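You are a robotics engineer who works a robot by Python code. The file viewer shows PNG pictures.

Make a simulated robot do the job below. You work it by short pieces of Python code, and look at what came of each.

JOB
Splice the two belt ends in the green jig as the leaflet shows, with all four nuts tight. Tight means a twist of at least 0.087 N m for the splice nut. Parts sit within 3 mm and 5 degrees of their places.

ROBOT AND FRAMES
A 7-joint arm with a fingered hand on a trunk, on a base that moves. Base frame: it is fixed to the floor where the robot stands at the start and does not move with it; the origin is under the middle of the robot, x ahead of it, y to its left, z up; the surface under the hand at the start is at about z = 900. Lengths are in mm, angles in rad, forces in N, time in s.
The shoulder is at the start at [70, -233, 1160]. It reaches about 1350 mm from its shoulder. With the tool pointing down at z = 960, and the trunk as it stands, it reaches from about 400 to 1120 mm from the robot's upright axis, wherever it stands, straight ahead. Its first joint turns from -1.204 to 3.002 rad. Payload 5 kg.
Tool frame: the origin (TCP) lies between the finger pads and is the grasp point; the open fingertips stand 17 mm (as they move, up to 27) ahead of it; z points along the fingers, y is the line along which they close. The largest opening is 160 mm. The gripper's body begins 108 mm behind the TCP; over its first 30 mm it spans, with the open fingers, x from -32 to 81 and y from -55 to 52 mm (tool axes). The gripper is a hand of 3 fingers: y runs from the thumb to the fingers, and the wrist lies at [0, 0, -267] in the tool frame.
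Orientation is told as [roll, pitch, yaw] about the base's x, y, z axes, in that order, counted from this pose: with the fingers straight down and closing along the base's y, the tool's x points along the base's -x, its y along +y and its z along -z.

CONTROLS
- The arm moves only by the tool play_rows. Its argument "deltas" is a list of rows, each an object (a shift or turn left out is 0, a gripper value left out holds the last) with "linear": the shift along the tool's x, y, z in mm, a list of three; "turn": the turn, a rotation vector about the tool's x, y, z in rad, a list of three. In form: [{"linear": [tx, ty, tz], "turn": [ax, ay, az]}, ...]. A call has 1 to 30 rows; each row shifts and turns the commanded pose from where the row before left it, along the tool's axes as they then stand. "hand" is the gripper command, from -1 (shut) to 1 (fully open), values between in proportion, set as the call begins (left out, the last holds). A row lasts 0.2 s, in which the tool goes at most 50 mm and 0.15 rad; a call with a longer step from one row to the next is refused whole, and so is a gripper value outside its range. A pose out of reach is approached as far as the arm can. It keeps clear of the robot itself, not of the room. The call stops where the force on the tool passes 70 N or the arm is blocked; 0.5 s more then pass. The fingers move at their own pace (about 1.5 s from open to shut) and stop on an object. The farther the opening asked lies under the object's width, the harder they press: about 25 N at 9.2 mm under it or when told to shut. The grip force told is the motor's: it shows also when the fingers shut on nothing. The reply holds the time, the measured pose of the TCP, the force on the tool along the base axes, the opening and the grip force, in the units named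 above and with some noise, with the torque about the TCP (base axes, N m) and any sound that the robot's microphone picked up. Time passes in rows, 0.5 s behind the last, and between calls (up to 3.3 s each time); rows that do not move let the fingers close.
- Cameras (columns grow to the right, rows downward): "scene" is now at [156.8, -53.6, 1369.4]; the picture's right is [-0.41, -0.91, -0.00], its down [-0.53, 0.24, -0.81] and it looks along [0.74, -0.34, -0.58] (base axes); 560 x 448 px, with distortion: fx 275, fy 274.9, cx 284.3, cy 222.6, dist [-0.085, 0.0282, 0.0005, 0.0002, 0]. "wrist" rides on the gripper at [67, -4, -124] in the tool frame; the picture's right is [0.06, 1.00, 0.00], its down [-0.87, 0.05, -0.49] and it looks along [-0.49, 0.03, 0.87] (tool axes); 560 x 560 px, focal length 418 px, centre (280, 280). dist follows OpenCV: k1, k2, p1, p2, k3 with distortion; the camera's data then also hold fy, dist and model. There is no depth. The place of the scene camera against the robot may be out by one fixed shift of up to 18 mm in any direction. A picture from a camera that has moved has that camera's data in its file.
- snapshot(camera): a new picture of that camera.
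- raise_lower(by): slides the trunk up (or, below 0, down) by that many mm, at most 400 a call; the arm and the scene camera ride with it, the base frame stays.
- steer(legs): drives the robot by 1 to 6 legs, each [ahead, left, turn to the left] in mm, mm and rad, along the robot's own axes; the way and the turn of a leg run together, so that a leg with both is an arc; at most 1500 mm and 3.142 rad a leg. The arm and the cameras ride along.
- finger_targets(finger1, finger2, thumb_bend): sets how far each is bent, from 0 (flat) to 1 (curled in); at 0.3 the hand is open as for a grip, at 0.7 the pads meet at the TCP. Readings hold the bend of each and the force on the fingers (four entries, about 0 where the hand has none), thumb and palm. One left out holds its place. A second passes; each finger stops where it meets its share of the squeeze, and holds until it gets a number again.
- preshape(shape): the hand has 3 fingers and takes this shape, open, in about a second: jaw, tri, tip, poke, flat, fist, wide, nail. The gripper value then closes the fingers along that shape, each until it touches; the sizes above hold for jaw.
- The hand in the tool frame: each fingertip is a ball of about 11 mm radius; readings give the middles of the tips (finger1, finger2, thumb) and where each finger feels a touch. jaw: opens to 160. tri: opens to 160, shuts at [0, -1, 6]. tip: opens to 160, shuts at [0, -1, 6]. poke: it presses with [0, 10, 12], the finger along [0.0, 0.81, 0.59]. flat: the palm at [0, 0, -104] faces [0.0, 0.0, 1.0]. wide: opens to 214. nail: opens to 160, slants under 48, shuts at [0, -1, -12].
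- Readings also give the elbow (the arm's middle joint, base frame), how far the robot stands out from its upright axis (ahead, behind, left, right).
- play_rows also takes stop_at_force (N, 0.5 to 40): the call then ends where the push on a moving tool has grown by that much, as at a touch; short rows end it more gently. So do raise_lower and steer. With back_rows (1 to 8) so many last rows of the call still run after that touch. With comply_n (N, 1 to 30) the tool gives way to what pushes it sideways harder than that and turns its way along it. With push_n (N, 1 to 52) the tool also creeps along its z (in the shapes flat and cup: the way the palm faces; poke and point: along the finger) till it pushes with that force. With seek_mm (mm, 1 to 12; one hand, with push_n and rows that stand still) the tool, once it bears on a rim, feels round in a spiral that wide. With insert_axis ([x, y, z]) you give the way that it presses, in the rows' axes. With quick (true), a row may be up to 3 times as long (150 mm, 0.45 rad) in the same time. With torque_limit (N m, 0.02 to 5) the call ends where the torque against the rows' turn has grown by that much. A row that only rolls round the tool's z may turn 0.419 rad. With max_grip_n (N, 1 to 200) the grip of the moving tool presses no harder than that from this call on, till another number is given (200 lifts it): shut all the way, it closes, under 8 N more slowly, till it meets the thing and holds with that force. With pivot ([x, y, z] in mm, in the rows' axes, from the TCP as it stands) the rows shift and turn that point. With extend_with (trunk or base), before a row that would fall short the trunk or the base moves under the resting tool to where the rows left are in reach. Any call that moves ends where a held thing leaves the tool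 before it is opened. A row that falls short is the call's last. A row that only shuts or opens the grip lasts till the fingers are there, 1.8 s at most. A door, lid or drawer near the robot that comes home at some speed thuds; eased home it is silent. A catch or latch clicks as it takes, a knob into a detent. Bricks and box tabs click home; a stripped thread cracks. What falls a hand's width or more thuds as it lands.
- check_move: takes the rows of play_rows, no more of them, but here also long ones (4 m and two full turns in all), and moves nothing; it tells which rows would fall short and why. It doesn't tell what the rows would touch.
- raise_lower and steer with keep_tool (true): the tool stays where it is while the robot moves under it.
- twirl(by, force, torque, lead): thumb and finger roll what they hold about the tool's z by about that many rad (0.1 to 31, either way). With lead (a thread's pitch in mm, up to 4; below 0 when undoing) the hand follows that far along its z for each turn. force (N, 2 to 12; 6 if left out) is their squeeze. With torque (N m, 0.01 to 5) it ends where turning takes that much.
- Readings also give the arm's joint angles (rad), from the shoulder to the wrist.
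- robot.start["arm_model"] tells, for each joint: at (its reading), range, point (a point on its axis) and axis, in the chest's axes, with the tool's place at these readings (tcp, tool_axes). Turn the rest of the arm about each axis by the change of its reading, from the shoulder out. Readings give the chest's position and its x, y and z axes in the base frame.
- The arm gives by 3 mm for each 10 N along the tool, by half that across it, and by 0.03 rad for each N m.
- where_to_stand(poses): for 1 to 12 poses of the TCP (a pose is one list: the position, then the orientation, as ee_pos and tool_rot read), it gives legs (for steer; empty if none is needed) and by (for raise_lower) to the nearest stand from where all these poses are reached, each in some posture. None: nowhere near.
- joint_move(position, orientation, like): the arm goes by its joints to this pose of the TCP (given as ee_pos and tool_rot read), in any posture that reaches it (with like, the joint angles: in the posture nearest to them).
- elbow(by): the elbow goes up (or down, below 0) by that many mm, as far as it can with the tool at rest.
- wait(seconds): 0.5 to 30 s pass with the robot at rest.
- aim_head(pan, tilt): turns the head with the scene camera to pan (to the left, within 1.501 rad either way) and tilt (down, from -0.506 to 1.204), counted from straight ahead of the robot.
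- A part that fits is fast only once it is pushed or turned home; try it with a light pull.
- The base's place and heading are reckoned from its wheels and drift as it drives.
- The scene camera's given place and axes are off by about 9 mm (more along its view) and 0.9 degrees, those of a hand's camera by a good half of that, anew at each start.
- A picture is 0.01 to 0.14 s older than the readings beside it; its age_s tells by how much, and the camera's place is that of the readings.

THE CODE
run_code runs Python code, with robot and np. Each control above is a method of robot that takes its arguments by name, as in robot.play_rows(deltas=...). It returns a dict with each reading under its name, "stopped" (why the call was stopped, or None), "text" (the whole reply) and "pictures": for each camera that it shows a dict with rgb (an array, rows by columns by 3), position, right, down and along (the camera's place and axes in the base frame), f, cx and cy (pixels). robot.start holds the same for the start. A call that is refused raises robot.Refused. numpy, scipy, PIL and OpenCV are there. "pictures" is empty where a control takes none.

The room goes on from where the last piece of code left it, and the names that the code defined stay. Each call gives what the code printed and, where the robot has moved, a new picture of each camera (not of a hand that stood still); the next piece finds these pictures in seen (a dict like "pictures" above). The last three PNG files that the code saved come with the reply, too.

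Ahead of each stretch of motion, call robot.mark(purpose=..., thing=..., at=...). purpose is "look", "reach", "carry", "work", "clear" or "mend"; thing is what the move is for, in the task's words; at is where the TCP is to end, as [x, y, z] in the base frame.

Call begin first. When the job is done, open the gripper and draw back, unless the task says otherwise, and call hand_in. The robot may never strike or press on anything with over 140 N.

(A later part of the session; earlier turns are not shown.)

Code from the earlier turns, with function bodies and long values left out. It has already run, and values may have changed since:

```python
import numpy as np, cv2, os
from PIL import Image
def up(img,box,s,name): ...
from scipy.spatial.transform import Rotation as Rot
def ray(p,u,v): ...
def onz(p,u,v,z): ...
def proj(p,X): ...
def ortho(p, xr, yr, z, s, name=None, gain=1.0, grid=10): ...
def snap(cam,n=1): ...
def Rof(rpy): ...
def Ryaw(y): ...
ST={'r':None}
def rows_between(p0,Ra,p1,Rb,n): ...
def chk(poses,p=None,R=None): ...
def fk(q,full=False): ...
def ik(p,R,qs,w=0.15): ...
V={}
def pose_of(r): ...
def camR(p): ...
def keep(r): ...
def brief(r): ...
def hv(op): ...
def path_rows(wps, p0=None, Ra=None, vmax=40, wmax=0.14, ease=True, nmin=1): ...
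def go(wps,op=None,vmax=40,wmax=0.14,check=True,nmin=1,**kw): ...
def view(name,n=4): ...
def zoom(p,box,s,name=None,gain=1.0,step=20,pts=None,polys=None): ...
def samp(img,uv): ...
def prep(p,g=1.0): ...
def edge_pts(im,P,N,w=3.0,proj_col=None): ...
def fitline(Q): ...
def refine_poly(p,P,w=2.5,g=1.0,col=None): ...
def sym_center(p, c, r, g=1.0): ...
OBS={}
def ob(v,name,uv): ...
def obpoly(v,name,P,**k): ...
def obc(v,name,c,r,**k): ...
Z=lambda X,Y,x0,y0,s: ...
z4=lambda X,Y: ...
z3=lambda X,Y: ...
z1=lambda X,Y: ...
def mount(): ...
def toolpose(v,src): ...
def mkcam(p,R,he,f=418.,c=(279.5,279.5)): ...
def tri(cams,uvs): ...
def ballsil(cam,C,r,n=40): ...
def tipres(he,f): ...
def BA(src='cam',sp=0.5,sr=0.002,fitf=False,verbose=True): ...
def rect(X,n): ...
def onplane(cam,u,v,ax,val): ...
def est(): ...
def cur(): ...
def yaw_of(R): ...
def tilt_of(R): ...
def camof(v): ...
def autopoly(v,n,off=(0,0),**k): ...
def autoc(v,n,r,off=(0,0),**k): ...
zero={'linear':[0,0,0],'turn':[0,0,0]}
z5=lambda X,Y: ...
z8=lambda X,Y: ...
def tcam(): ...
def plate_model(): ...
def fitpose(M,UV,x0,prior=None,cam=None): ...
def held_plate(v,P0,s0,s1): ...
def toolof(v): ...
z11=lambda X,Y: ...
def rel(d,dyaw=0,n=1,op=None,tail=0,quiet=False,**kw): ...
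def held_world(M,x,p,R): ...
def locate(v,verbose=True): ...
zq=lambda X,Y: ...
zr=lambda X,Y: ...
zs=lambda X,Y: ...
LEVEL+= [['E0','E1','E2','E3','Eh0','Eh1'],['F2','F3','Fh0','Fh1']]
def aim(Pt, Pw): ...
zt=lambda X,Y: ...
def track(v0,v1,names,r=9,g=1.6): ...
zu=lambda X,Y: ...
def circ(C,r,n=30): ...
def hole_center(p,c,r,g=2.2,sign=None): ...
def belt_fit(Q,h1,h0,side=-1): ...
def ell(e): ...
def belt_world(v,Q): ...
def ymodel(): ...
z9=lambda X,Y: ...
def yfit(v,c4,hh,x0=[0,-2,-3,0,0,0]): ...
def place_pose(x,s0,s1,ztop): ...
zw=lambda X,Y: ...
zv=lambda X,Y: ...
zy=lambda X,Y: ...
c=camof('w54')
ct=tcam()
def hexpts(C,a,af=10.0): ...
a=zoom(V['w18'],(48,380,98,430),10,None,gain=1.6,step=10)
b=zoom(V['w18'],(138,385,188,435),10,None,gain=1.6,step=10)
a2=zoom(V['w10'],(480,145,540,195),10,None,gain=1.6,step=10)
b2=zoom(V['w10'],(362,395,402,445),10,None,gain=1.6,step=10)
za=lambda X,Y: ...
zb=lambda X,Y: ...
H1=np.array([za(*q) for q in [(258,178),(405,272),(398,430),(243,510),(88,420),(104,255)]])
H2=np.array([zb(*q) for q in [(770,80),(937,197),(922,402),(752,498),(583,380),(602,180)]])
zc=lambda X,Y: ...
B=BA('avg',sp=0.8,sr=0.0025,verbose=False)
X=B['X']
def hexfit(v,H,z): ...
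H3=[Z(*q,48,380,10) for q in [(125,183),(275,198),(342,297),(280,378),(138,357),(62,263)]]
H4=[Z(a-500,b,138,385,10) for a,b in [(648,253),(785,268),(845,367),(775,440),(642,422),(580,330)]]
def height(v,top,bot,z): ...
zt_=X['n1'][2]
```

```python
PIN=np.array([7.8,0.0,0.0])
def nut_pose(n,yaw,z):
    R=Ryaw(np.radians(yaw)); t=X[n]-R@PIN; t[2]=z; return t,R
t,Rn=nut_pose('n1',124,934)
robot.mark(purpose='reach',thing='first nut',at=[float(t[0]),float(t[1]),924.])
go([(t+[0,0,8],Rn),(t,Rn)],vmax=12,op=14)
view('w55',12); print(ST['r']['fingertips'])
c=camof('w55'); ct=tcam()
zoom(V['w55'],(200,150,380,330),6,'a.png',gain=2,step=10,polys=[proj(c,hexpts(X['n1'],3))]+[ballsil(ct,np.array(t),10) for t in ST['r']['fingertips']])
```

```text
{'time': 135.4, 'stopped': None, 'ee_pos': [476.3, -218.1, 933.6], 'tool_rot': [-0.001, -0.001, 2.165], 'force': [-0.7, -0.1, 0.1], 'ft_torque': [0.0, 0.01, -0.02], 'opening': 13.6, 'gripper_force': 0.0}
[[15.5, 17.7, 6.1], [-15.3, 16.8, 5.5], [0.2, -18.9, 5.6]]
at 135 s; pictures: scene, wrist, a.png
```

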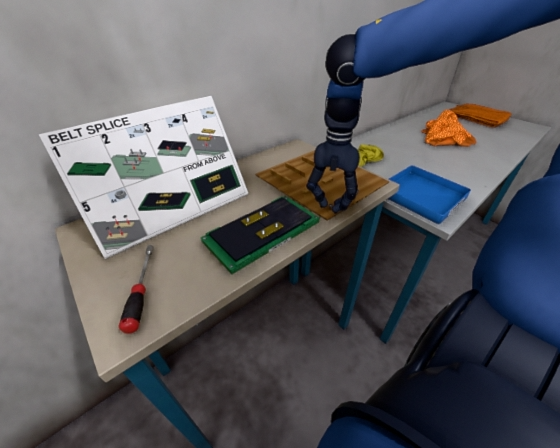

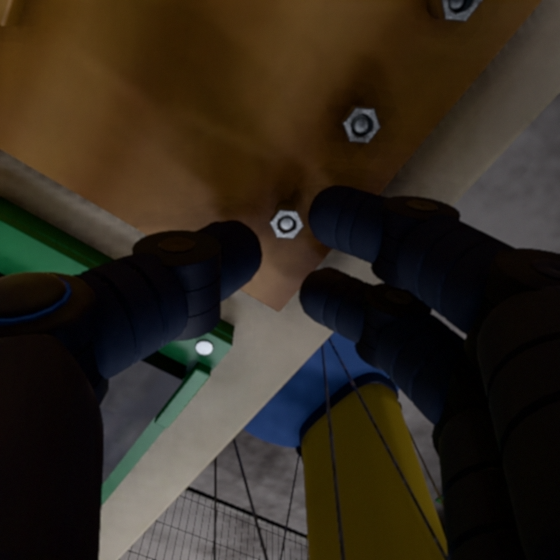

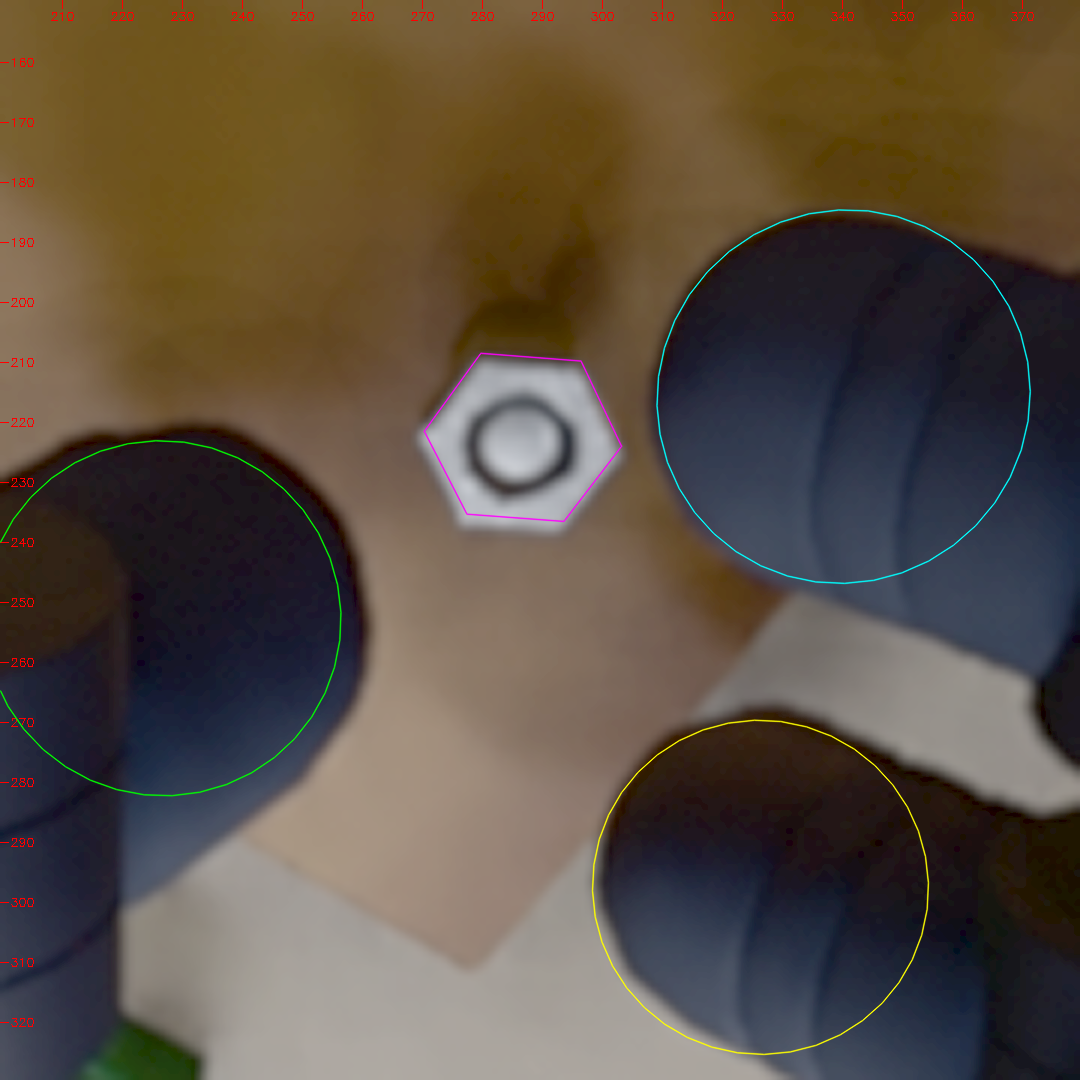

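```python
PIN=np.array([8.1,0.0,0.0])
def hexcenter(v,c0,r=14):
    # centre of the bright top face of a nut, from its outline
    im=prep(V[v],1.5); a=np.linspace(0,2*np.pi,60,endpoint=False); N=np.stack([np.cos(a),np.sin(a)],1); c=np.array(c0,float)
    for _ in range(3):
        Qe,g=edge_pts(im,c+N*r,N,3.5,[0,0,-1]); c=Qe.mean(0)
    return c
ob('w55','n1',Z(521,447,200,150,6)); ob('w55','n2',hexcenter('w55',(362,125),17.5)); obc('w55','j1',(204.5,347.5),10)
p,R=locate('w55'); nt=R.T@(X['n1']-p); print(nt)
d=X['n1']-R@PIN-p; d[2]=-5
rows=[{'linear':(R.T@d).tolist()}]+[{'linear':(R.T@np.array([0,0,-1.2])).tolist()}]*6
r=keep(robot.play_rows(deltas=rows,stop_at_force=2)); print(r['text'])
view('w56',12)
c=camof('w56')
zoom(V['w56'],(200,150,380,330),6,'a.png',gain=2,step=10,polys=[proj(c,hexpts(X['n1'],3))])
```

```text
w55 j1 [203.9 347.7] [-0.6  0.2]
locate w55 [ 0.11 -0.31 -0.31] [0.0003 0.0001 0.0007] res {'n1': [0.0, -0.3], 'n2': [-0.1, 0.1], 'j1': [0.1, 0.2]} 
 tool [ 476.09 -218.02  933.93] 124.05 [-0.0002 -0.0023]
[ 8.47988867  0.93209883 14.29302782]
time: 137.2
ee_pos: [474.8, -218.7, 926.0]
tool_rot: [-0.001, -0.001, 2.163]
force: [-0.3, 0.6, 0.5]
ft_torque: [0.0, -0.01, 0.03]
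opening: 13.9
gripper_force: 0.1
shape: tip
bend: [0.67, 0.67, 0.66]
finger forces: [0.1, 0.0, 0.0, 0.0, 0.0, 0.0]
fingertips: [[15.5, 17.7, 6.1], [-15.3, 16.8, 5.5], [0.2, -18.9, 5.6]]
joint angles: [-0.168, 2.157, 0.002, 2.166, -1.079, 0.365, -1.424]
elbow: [98.5, -363.8, 1461.7]
joints allow a turn about the tool's z of: [4.363, -1.571]
trunk travel left (down, up): [-548.0, 392.0]
robot x, y, heading: [-61.3, 343.5, -0.001]
stands out: [602.0, 280.0, 280.0, 810.0]
chest position: [-55.7, 333.6, 1158.0]
chest axes: [[1.0, 0.0016, -0.0025], [-0.0016, 1.0, 0.0057], [0.0025, -0.0057, 1.0]]
head pan, tilt: [-0.681, 0.682]
stopped in row 7: the force on the tool changed by as much as was asked; the commanded pose now lies on the row's line, as far along as the tool got
at 137 s; pictures: scene, wrist, a.png
```

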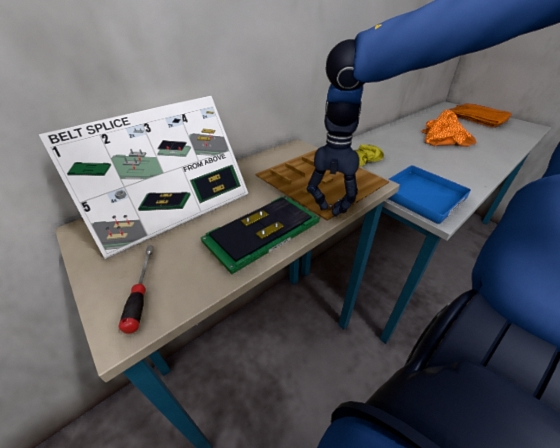

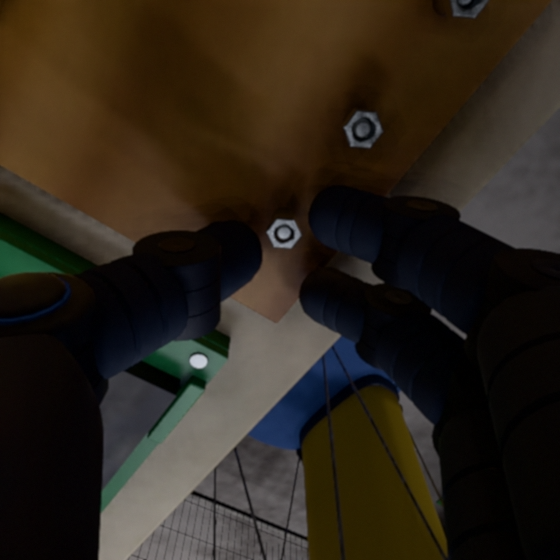

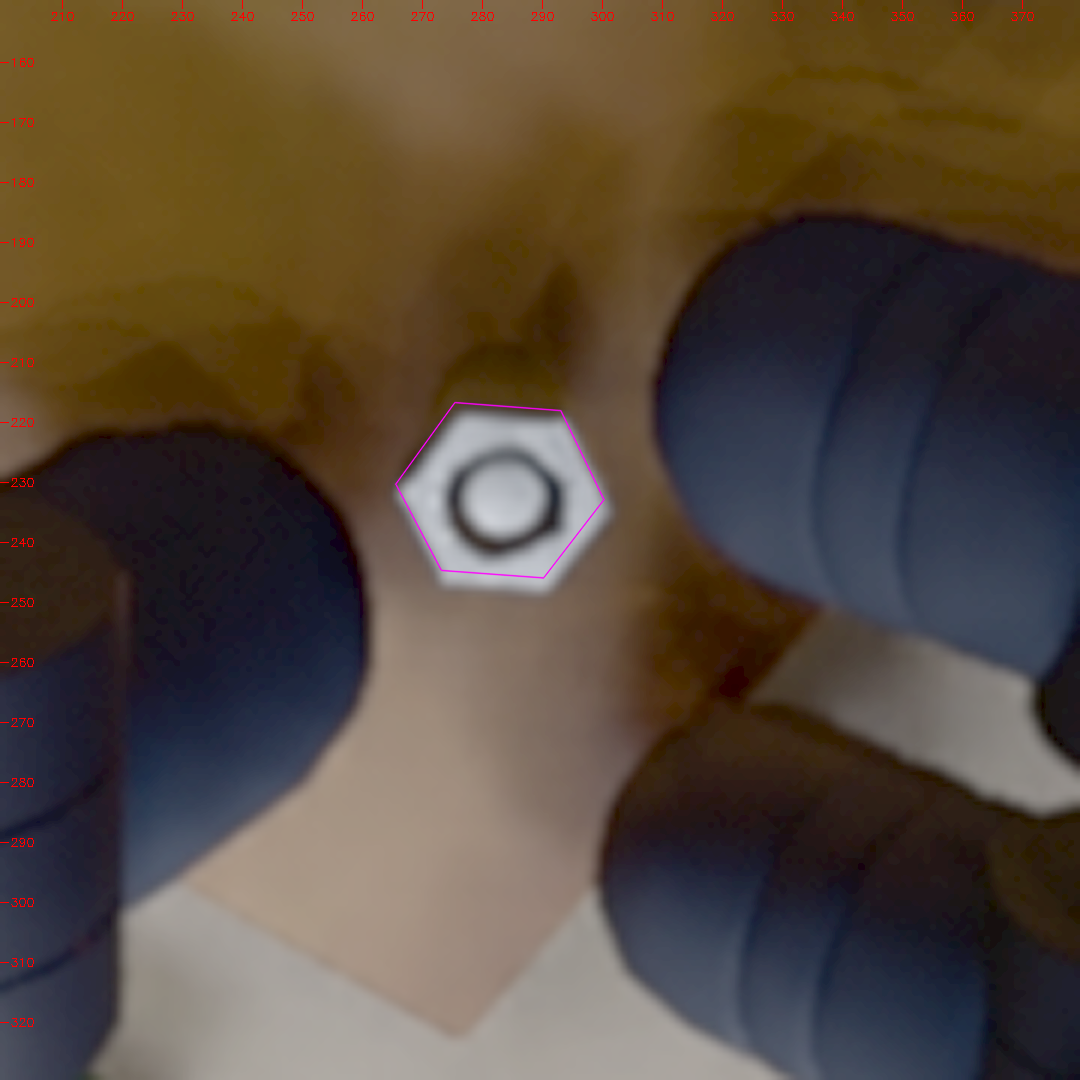

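```python
r=keep(robot.play_rows(deltas=[zero]*4,push_n=2.5)); print(r['text'])
view('w57',12)
ob('w57','n1',hexcenter('w57',(283.5,234),15)); ob('w57','n2',hexcenter('w57',(363,130),18)); obc('w57','j1',(198,362),10)
p,R=locate('w57'); nt=R.T@(X['n1']-p); print(nt)
```

```text
time: 138.2
ee_pos: [474.4, -218.7, 925.8]
tool_rot: [-0.001, -0.001, 2.163]
force: [0.0, 0.6, 2.3]
mean force: [0.13, 0.54, 2.42]
ft_torque: [0.01, -0.03, -0.01]
opening: 14.5
gripper_force: 0.1
shape: tip
bend: [0.67, 0.67, 0.66]
finger forces: [1.0, 0.1, 0.1, 0.1, 1.3, 0.0]
fingertips: [[15.5, 17.7, 6.1], [-15.3, 16.8, 5.5], [0.2, -18.9, 5.6]]
touch: [[16.7, 15.6, 18.9], -, [1.1, -21.2, 18.8]]
joint angles: [-0.166, 2.155, 0.0, 2.166, -1.079, 0.363, -1.426]
elbow: [102.5, -363.2, 1458.5]
joints allow a turn about the tool's z of: [4.363, -1.571]
trunk travel left (down, up): [-548.0, 392.0]
robot x, y, heading: [-61.3, 343.5, -0.001]
stands out: [602.0, 280.0, 280.0, 810.0]
chest position: [-56.0, 333.9, 1158.0]
chest axes: [[1.0, 0.0016, -0.0023], [-0.0016, 1.0, 0.0054], [0.0023, -0.0054, 1.0]]
head pan, tilt: [-0.681, 0.682]
w57 j1 [197.3 360.7] [-0.7 -1.3]
locate w57 [ 0.45 -0.11 -0.38] [0.0002 0.     0.0009] res {'n1': [0.0, -0.1], 'n2': [-0.1, -0.0], 'j1': [0.1, 0.1]} 
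 tool [ 474.77 -218.48  925.03] 124.02 [-0.001  -0.0025]
[ 8.81404769 -0.41830698  5.39010921]
at 138 s; pictures: scene, wrist
```

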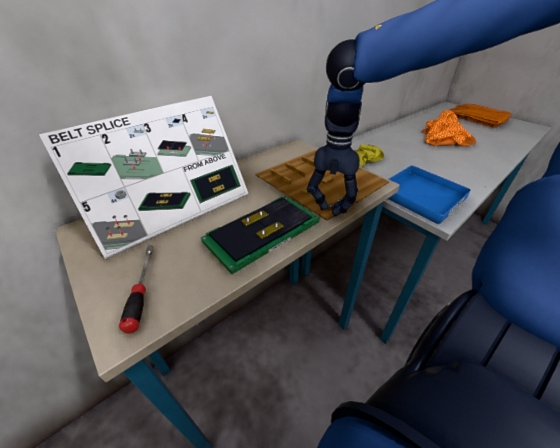

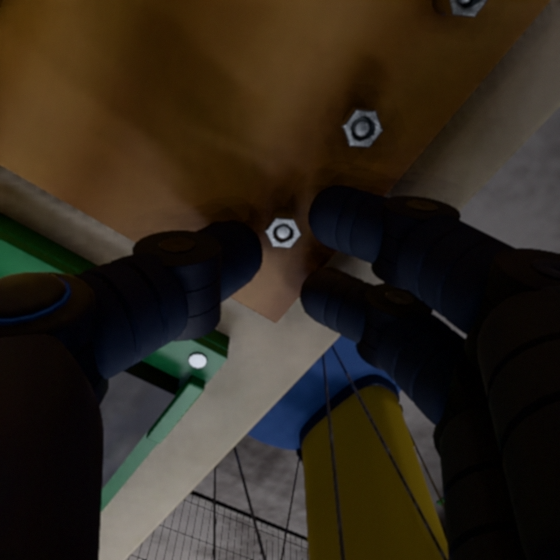

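```python
r=keep(robot.play_rows(deltas=[{'linear':[0.4,-0.2,-0.5]}]+[zero]*2,hand=-1,max_grip_n=7)); print(r['text'])
view('w58',12)
zoom(V['w58'],(200,150,380,330),6,'a.png',gain=2,step=10)
```

```text
time: 139.3
ee_pos: [474.3, -219.1, 925.8]
tool_rot: [0.001, -0.001, 2.163]
force: [0.2, 0.8, 1.5]
mean force: [-0.31, -0.04, 2.89]
ft_torque: [0.0, 0.0, -0.01]
opening: 1.6
gripper_force: 6.9
shape: tip
bend: [0.69, 0.71, 0.69]
finger forces: [6.8, 0.0, 0.0, 0.1, 4.6, 0.1]
fingertips: [[14.7, 12.1, 5.6], [-15.5, 7.3, 4.9], [0.0, -12.3, 4.1]]
touch: [[11.8, 6.7, 10.1], -, [6.4, -4.1, 4.8]]
joint angles: [-0.168, 2.157, 0.0, 2.166, -1.079, 0.363, -1.424]
elbow: [102.0, -361.7, 1459.6]
joints allow a turn about the tool's z of: [4.363, -1.571]
trunk travel left (down, up): [-548.0, 392.0]
robot x, y, heading: [-61.3, 343.5, -0.001]
stands out: [598.0, 280.0, 280.0, 810.0]
chest position: [-55.9, 333.8, 1158.0]
chest axes: [[1.0, 0.0016, -0.0023], [-0.0016, 1.0, 0.0055], [0.0023, -0.0055, 1.0]]
head pan, tilt: [-0.681, 0.682]
at 139 s; pictures: scene, wrist, a.png
```

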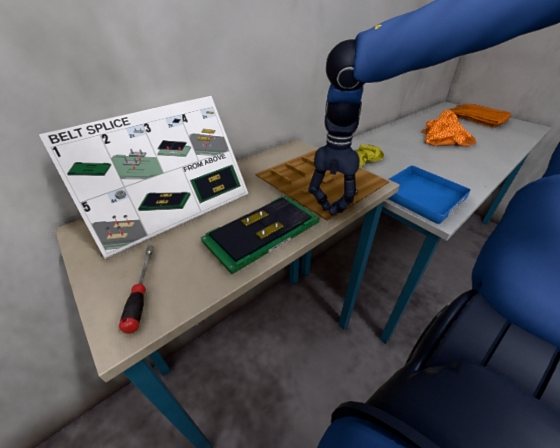

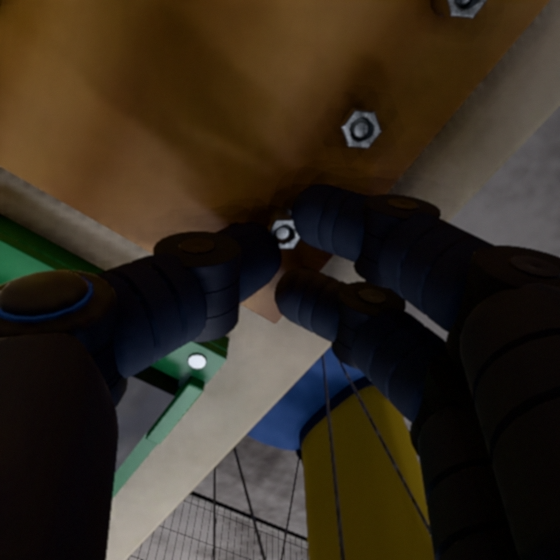

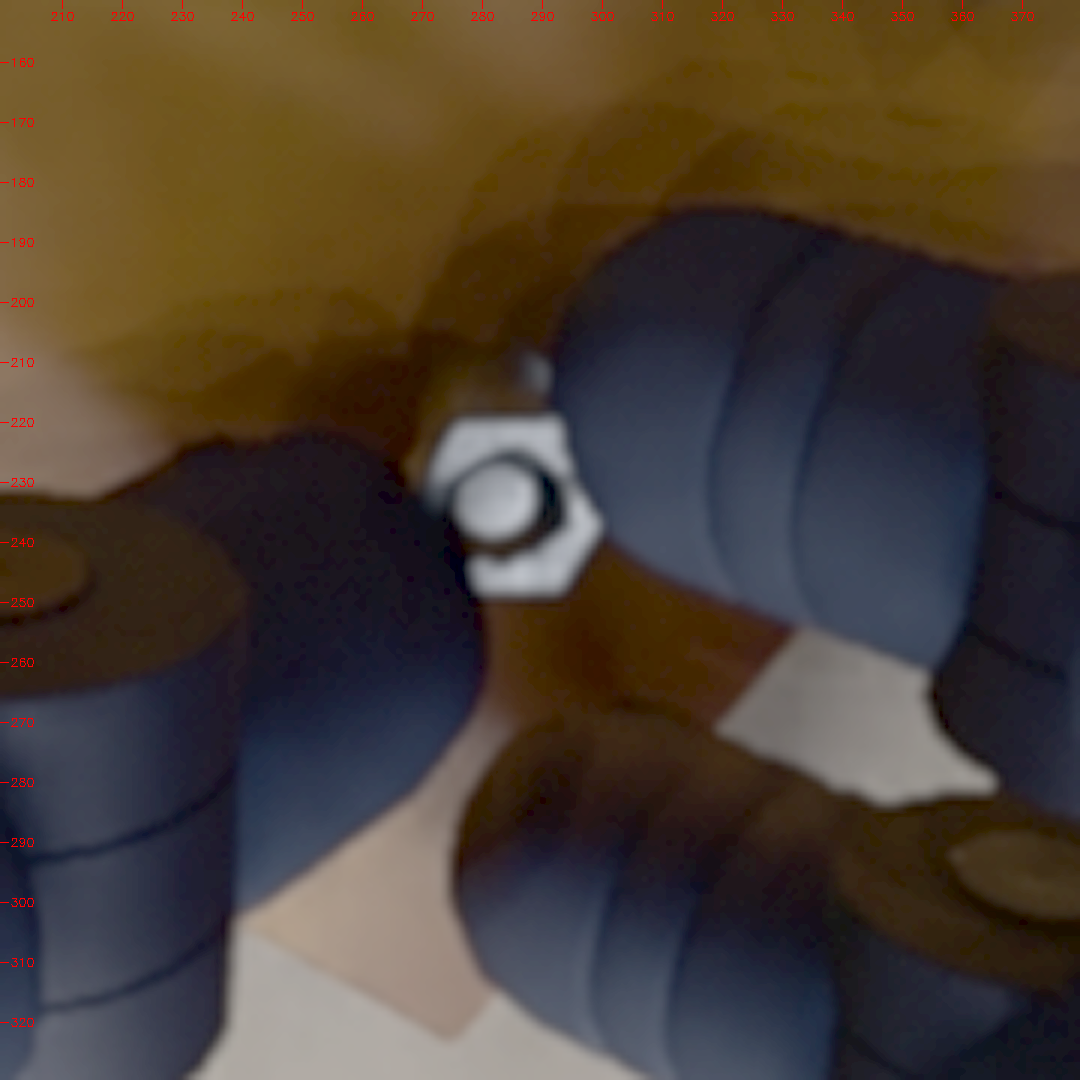

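```python
robot.mark(purpose='carry',thing='first nut',at=[553,-48,948])
r=keep(robot.play_rows(deltas=[{'linear':[0,0,-d]} for d in (1,1.2,1.5,2,2.5,3,3)])); print(r['text'])
view('w59',12)
zoom(V['w59'],(230,170,340,280),9,'a.png',gain=2,step=10)
```

```text
time: 141.0
ee_pos: [474.5, -219.8, 938.0]
tool_rot: [-0.001, -0.001, 2.163]
force: [0.4, 0.0, 0.1]
ft_torque: [0.0, 0.0, -0.01]
opening: 1.2
gripper_force: 7.9
shape: tip
bend: [0.69, 0.72, 0.69]
finger forces: [4.9, 0.0, 0.1, 0.1, 5.0, 0.1]
fingertips: [[15.3, 12.0, 7.1], [-14.8, 6.6, 5.2], [-0.9, -11.3, 3.9]]
touch: [[9.9, 5.0, 6.2], -, [6.7, -2.7, 5.4]]
joint angles: [-0.147, 2.168, 0.002, 2.162, -1.089, 0.387, -1.429]
elbow: [95.5, -356.1, 1465.7]
joints allow a turn about the tool's z of: [4.363, -1.571]
trunk travel left (down, up): [-548.0, 392.0]
robot x, y, heading: [-61.3, 343.5, -0.001]
stands out: [597.0, 280.0, 280.0, 807.0]
chest position: [-55.9, 333.7, 1158.1]
chest axes: [[1.0, 0.0017, -0.0023], [-0.0016, 1.0, 0.0055], [0.0023, -0.0055, 1.0]]
head pan, tilt: [-0.681, 0.682]
at 141 s; pictures: scene, wrist, a.png
```

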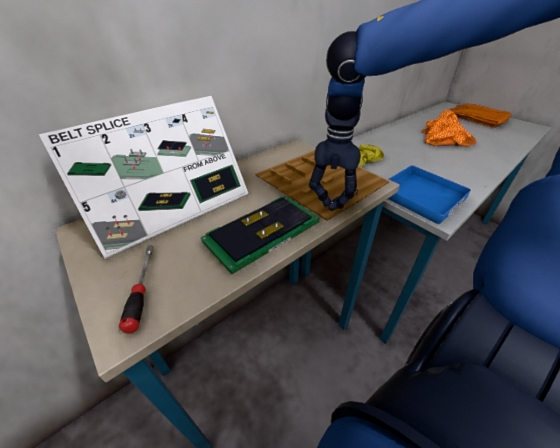

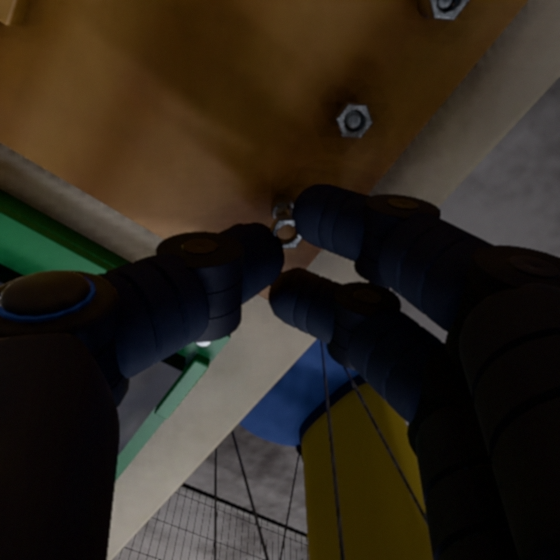

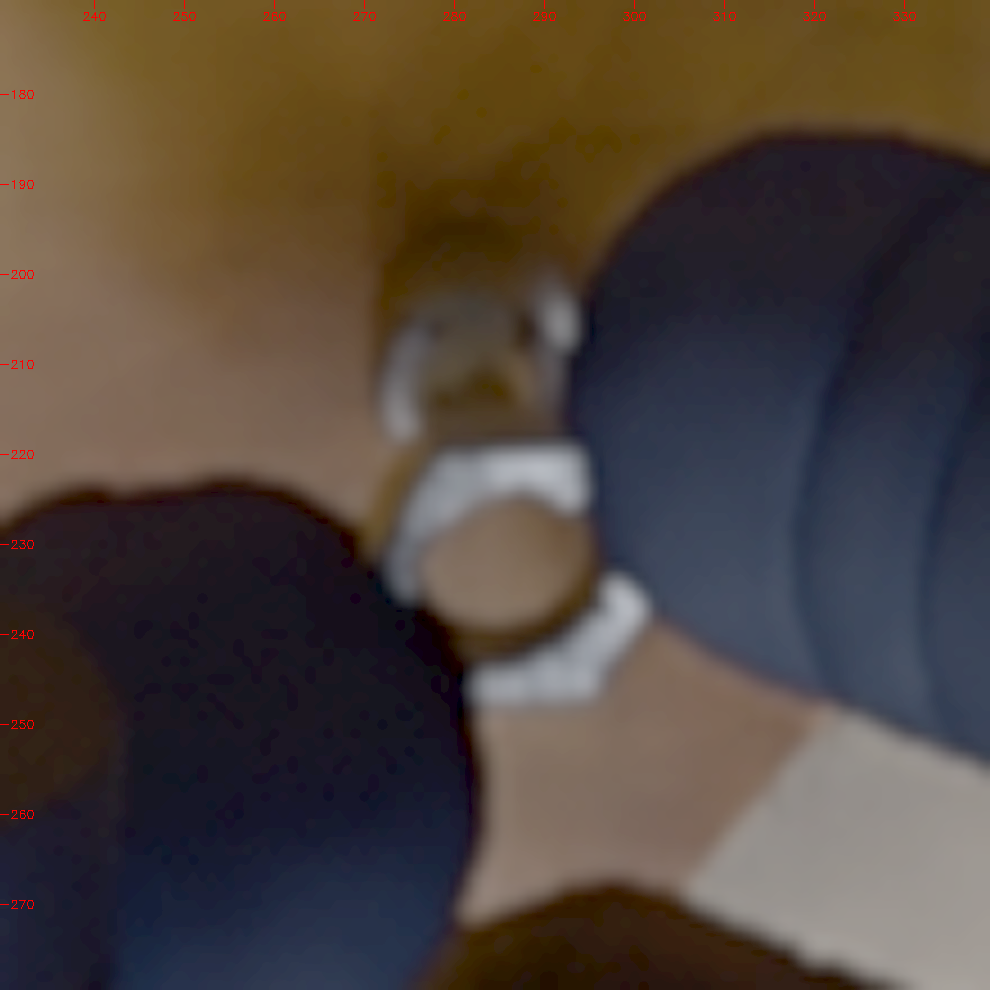

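```python
view('w59',30)
def nut_model(x,h=4.7,rt=3.1,rb=2.6,af=10.0):
    Rn=Rot.from_rotvec([x[3],x[4],0]).as_matrix()@Rot.from_rotvec([0,0,x[5]]).as_matrix()
    f=lambda P:np.array(P)@Rn.T+x[:3]
    return [f(hexpts([0,0,0],0,af)),f(circ([0,0,0],rt)),f(circ([0,0,h],rb)),f(hexpts([0,0,h],0,af))]
def nut_show(v,x,name,box=(262,205,312,260),s=16,gain=2):
    a=zoom(V[v],box,s,None,gain=gain,step=5); b=zoom(V[v],box,s,None,gain=gain,step=5,polys=[proj(tcam(),P) for P in nut_model(x)])
    Image.fromarray(np.hstack([a,b])).save(name)
c0=onplane(tcam(),284.5,234,2,5.6); print(c0)
nut_show('w58',np.r_[c0,0,0,np.radians(3)],'a.png',s=12)
c1=onplane(tcam(),286.5,233.5,2,5.8); print(c1)
nut_show('w59',np.r_[c1,0,0,np.radians(3)],'b.png',s=12)
```

```text
[8.25169876 0.15546764 5.6       ]
[8.38806634 0.81416235 5.8       ]
at 141 s; pictures: a.png, b.png
```

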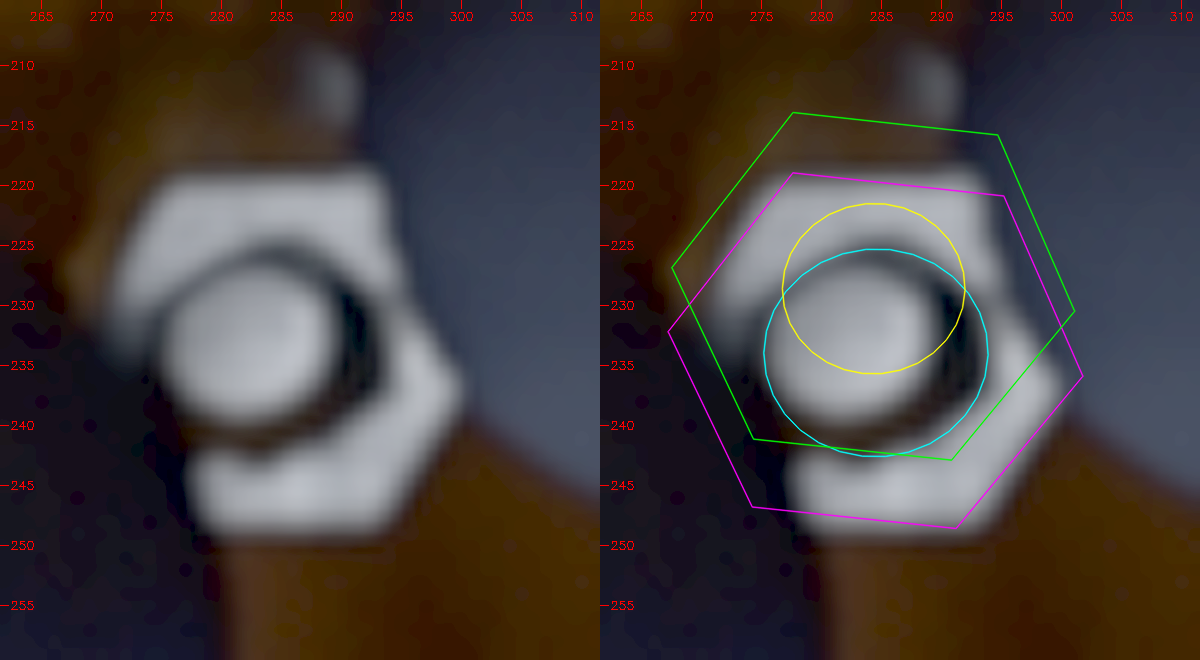

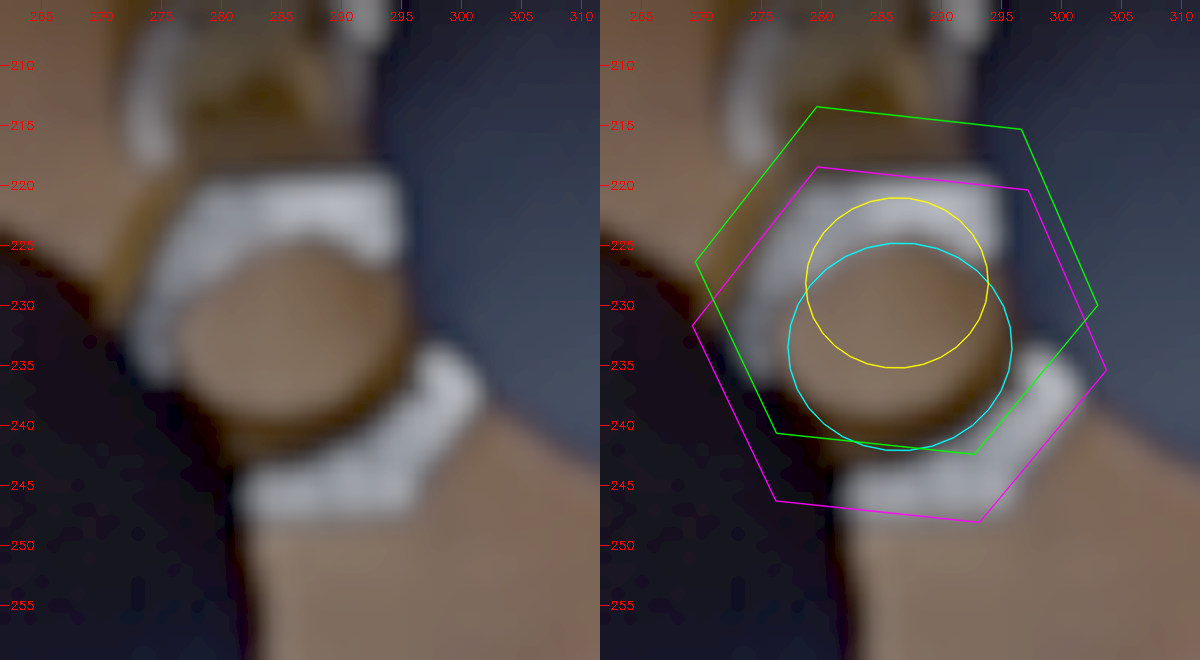

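```python
NP=np.array([8.3,0.8,0.0])
def over(n,yaw,z,NPt=None):
    R=Ryaw(np.radians(yaw)); t=X[n]-R@(NP if NPt is None else NPt); t[2]=z; return t,R
t,Rn=over('tP0',215,952)
p,R=est()
go([(p+[3,8,30],130),(t+[-8,-20,18],205),(t+[0,0,10],Rn),(t,Rn)],vmax=30)
view('w60',16); print(ST['r']['text'])
c=camof('w60')
zoom(V['w60'],(230,170,340,280),9,'a.png',gain=2,step=10,polys=[proj(c,circ(X['tP0'],2.2))])
zoom(V['w60'],(0,0,560,560),2,'b.png',gain=1.7,pts=proj(c,np.array([X[n] for n in ['tP1','tQ1','tP0','tQ0','j0','j1','J0','J1']])))
```

```text
{'time': 144.3, 'stopped': None, 'ee_pos': [551.6, -46.9, 951.9], 'tool_rot': [-0.003, 0.001, -2.532], 'force': [-0.8, -0.6, -0.7], 'ft_torque': [0.01, -0.02, 0.0], 'opening': 0.7, 'gripper_force': 6.9}
time: 144.3
ee_pos: [551.6, -46.9, 951.9]
tool_rot: [-0.003, 0.001, -2.532]
force: [-0.8, -0.6, -0.7]
ft_torque: [0.01, -0.02, 0.0]
opening: 0.7
gripper_force: 6.9
shape: tip
bend: [0.7, 0.72, 0.7]
finger forces: [5.4, 0.0, 0.1, 0.0, 5.4, 0.0]
fingertips: [[14.7, 11.7, 5.9], [-14.8, 6.6, 5.2], [0.1, -12.5, 4.7]]
touch: [[11.4, 3.5, 5.6], -, [6.5, -4.2, 5.0]]
joint angles: [-0.466, 2.384, 0.38, 2.175, -0.953, 0.436, -2.653]
elbow: [232.3, -267.8, 1516.4]
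joints allow a turn about the tool's z of: [5.585, -0.349]
trunk travel left (down, up): [-548.0, 392.0]
robot x, y, heading: [-61.3, 343.5, -0.001]
stands out: [686.0, 280.0, 280.0, 717.0]
chest position: [-55.5, 334.7, 1158.1]
chest axes: [[1.0, 0.0016, -0.0032], [-0.0016, 1.0, 0.005], [0.0032, -0.005, 1.0]]
head pan, tilt: [-0.681, 0.682]
at 144 s; pictures: scene, wrist, a.png, b.png
```

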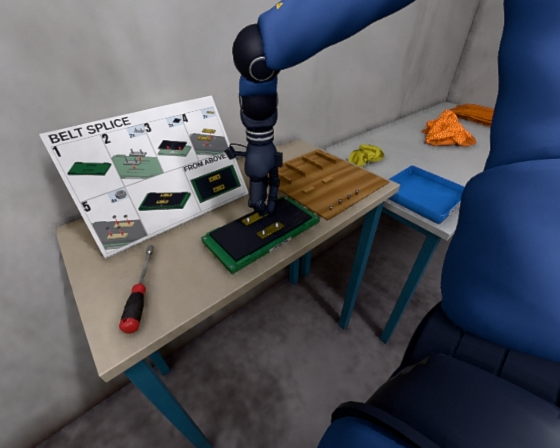

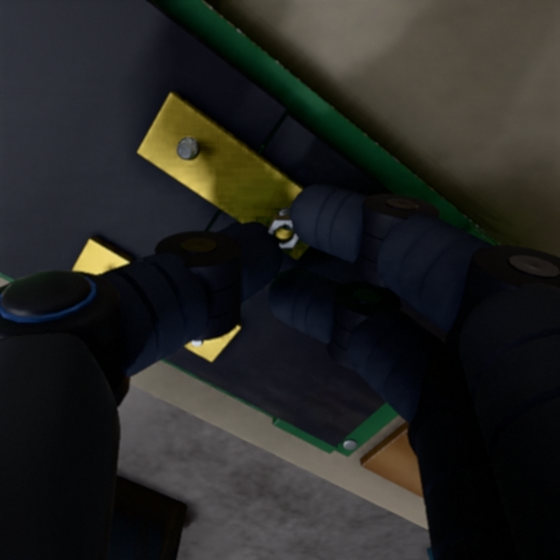

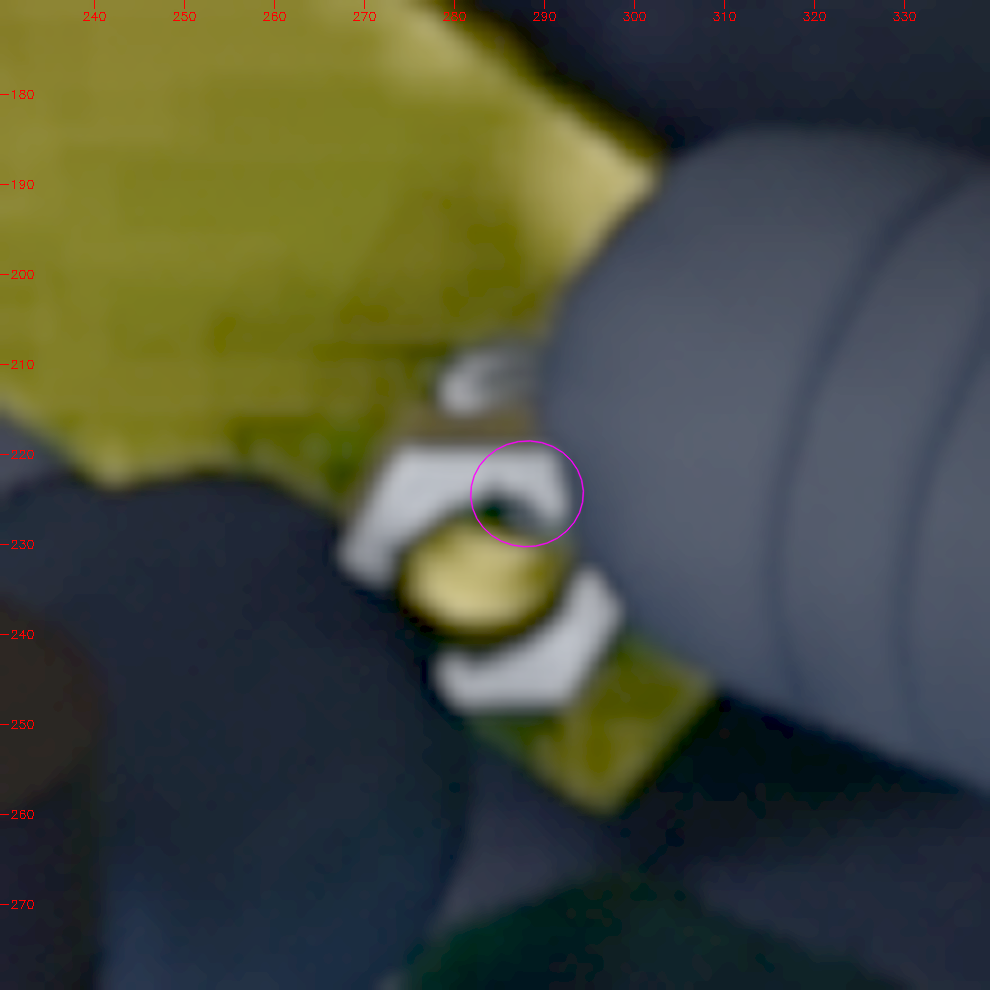

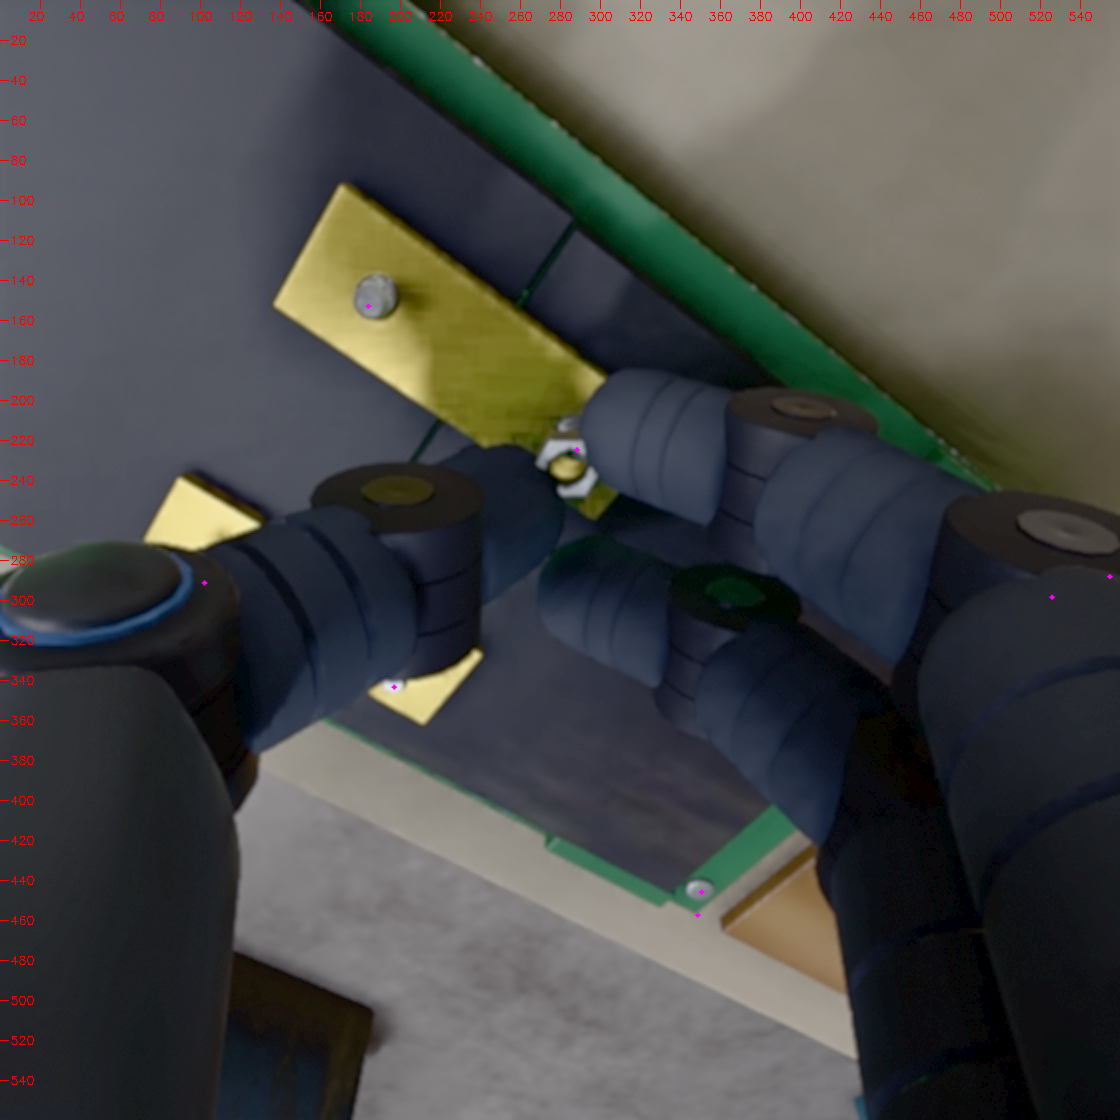

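```python
a=zoom(V['w60'],(168,128,208,168),12,None,gain=1.7,step=5); b=zoom(V['w60'],(176,322,216,362),12,None,gain=1.7,step=5); d_=zoom(V['w60'],(330,425,370,465),12,None,gain=1.7,step=5)
Image.fromarray(np.hstack([a,b,d_])).save('a.png')
# yellow plates in the map, from the two clear views
z53=lambda u,v:(u,v)
yel=[0.5,0.7,-0.5]
Qa=obpoly('w53','U',[(82,127),(148,131),(160,292),(106,288)],col=yel,w=2); Qb=obpoly('w53','W',[(252,139.5),(315,143.5),(298,299),(246,296)],col=yel,w=2)
zoom(V['w53'],(60,110,340,320),4.2,'b.png',gain=1.5,step=10,polys=[Qa,Qb],pts=proj(camof('w53'),np.array([X[n] for n in ['tP1','tQ1','tP0','tQ0']])))
```

```text
w53 U [-0.8 -0.2 -1.5  0.7 -0.6 -0.8 -0.5  0.1]
w53 W [-0.7 -0.5 -0.9  0.2 -0.8 -0.2 -0.8 -0.2]
at 144 s; pictures: a.png, b.png
```

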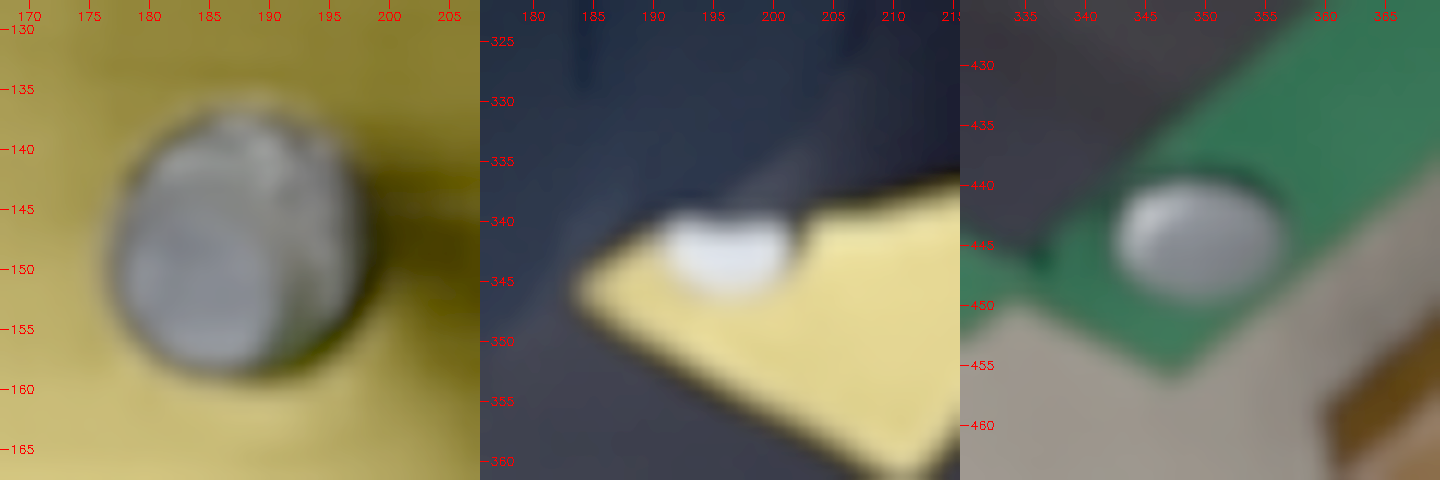

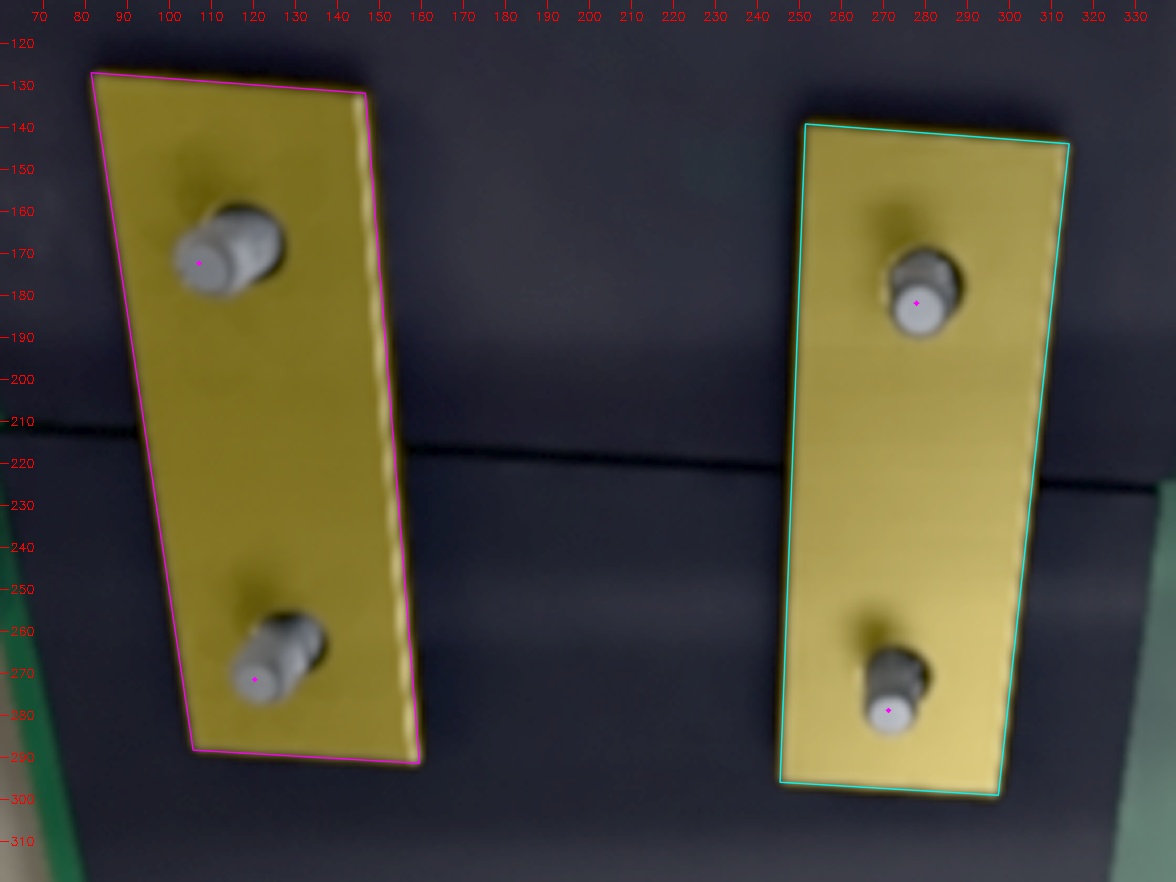

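```python
import time
zq=lambda X,Y:Z(X,Y,60,110,4.2)
for n,q in [('tP0',(202,268)),('tP1',(255,685)),('tQ0',(918,309)),('tQ1',(889,715))]: ob('w53',n,zq(*q))
obc('w53','j2',(309,426),6)
ob('w60','tP1',(184.2,151.4)); ob('w60','tQ0',(196.2,342.3)); ob('w60','j1',(349.4,444.4)); ob('w60','J1',(347.2,456.6))
zb=lambda X,Y:Z(X,Y,0,0,2)
def corner(v,a,b,c_,col=None,L=(4,22),w=2.0):
    # corner b, with edges running toward a and c_
    im=prep(V[v]); Ls=[]; a,b,c_=[np.array(q,float) for q in (a,b,c_)]
    for e,o in ((a,c_),(c_,a)):
        d=(e-b)/np.linalg.norm(e-b); n=np.array([-d[1],d[0]]); n=n if n@(o-b)>0 else -n
        s=np.linspace(L[0],L[1],14)[:,None]; Qe,_=edge_pts(im,b+s*d,np.tile(n,(14,1)),w,col); Ls.append(fitline(Qe))
    return np.linalg.solve(np.array([Ls[0][0],Ls[1][0]]),[Ls[0][1],Ls[1][1]])
ob('w60','U3',corner('w60',zb(610,378),zb(342,183),zb(274,304),yel)); ob('w60','U2',corner('w60',zb(342,183),zb(274,304),zb(480,445),yel))
ob('w60','W3',corner('w60',zb(262,522),zb(182,476),zb(143,540),yel))
LEVEL.append(['U0','U1','U2','U3','W0','W1','W2','W3'])
for v in ['w5','w6','w8','w12','w13','w20','w30','w43','w44','w35','w49','w50','w55','w57']:
    for k in [k for k in OBS if k[0]==v and v in ('w43','w44','w35','w49','w50','w30','w20','w13','w6','w8')]: OBS.pop(k)
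t0=time.time(); B=BA('avg',sp=0.7,sr=0.002,verbose=False); X=B['X']; print(time.time()-t0)
for n in ['tP0','tP1','tQ0','tQ1']: print(n,X[n].round(2))
rect(X,'U'); rect(X,'W')
p,R=locate('w60'); print('stud in tool',R.T@(X['tP0']-p))
c1=onplane(tcam(),283.3,233.6,2,5.6); print(c1)
nut_show('w60',np.r_[c1,0,0,np.radians(-2)],'a.png',s=12)
```

```text
w53 j2 [309.3 425.7] [ 0.3 -0.3]
avg cost 103.5 he [-4.64 -1.98  0.85] [0.007  0.0033 0.0019] sd [0.31 0.3  0.78] [0.0012 0.0013 0.0013] f 418.0
1.9038622379302979
tP0 [558.75 -42.51 937.49]
tP1 [ 5.5707e+02 -6.1000e-01  9.3756e+02]
tQ0 [495.15 -45.82 937.59]
tQ1 [493.5   -3.92 937.54]
U [556.93 -21.93 928.51] L 70.0 W 24.0 yaw 92.12
W [493.6  -24.54 928.51] L 69.7 W 24.0 yaw 92.12
locate w60 [-0.03 -0.13  0.49] [ 0.0002 -0.0003  0.0015] res {'tP1': [-0.1, 0.1], 'tQ0': [0.1, -0.2], 'j1': [-0.0, 0.2], 'J1': [0.3, -0.2], 'U3': [0.2, -0.2], 'U2': [-0.2, 0.3], 'W3': [-0.1, -0.0]} 
 tool [551.22 -45.98 952.7 ] -144.99 [-0.0022  0.0023]
stud in tool [ 8.12263127  1.5089707  15.22235511]
[ 8.34279366 -0.22936912  5.6       ]
at 144 s; pictures: a.png
```

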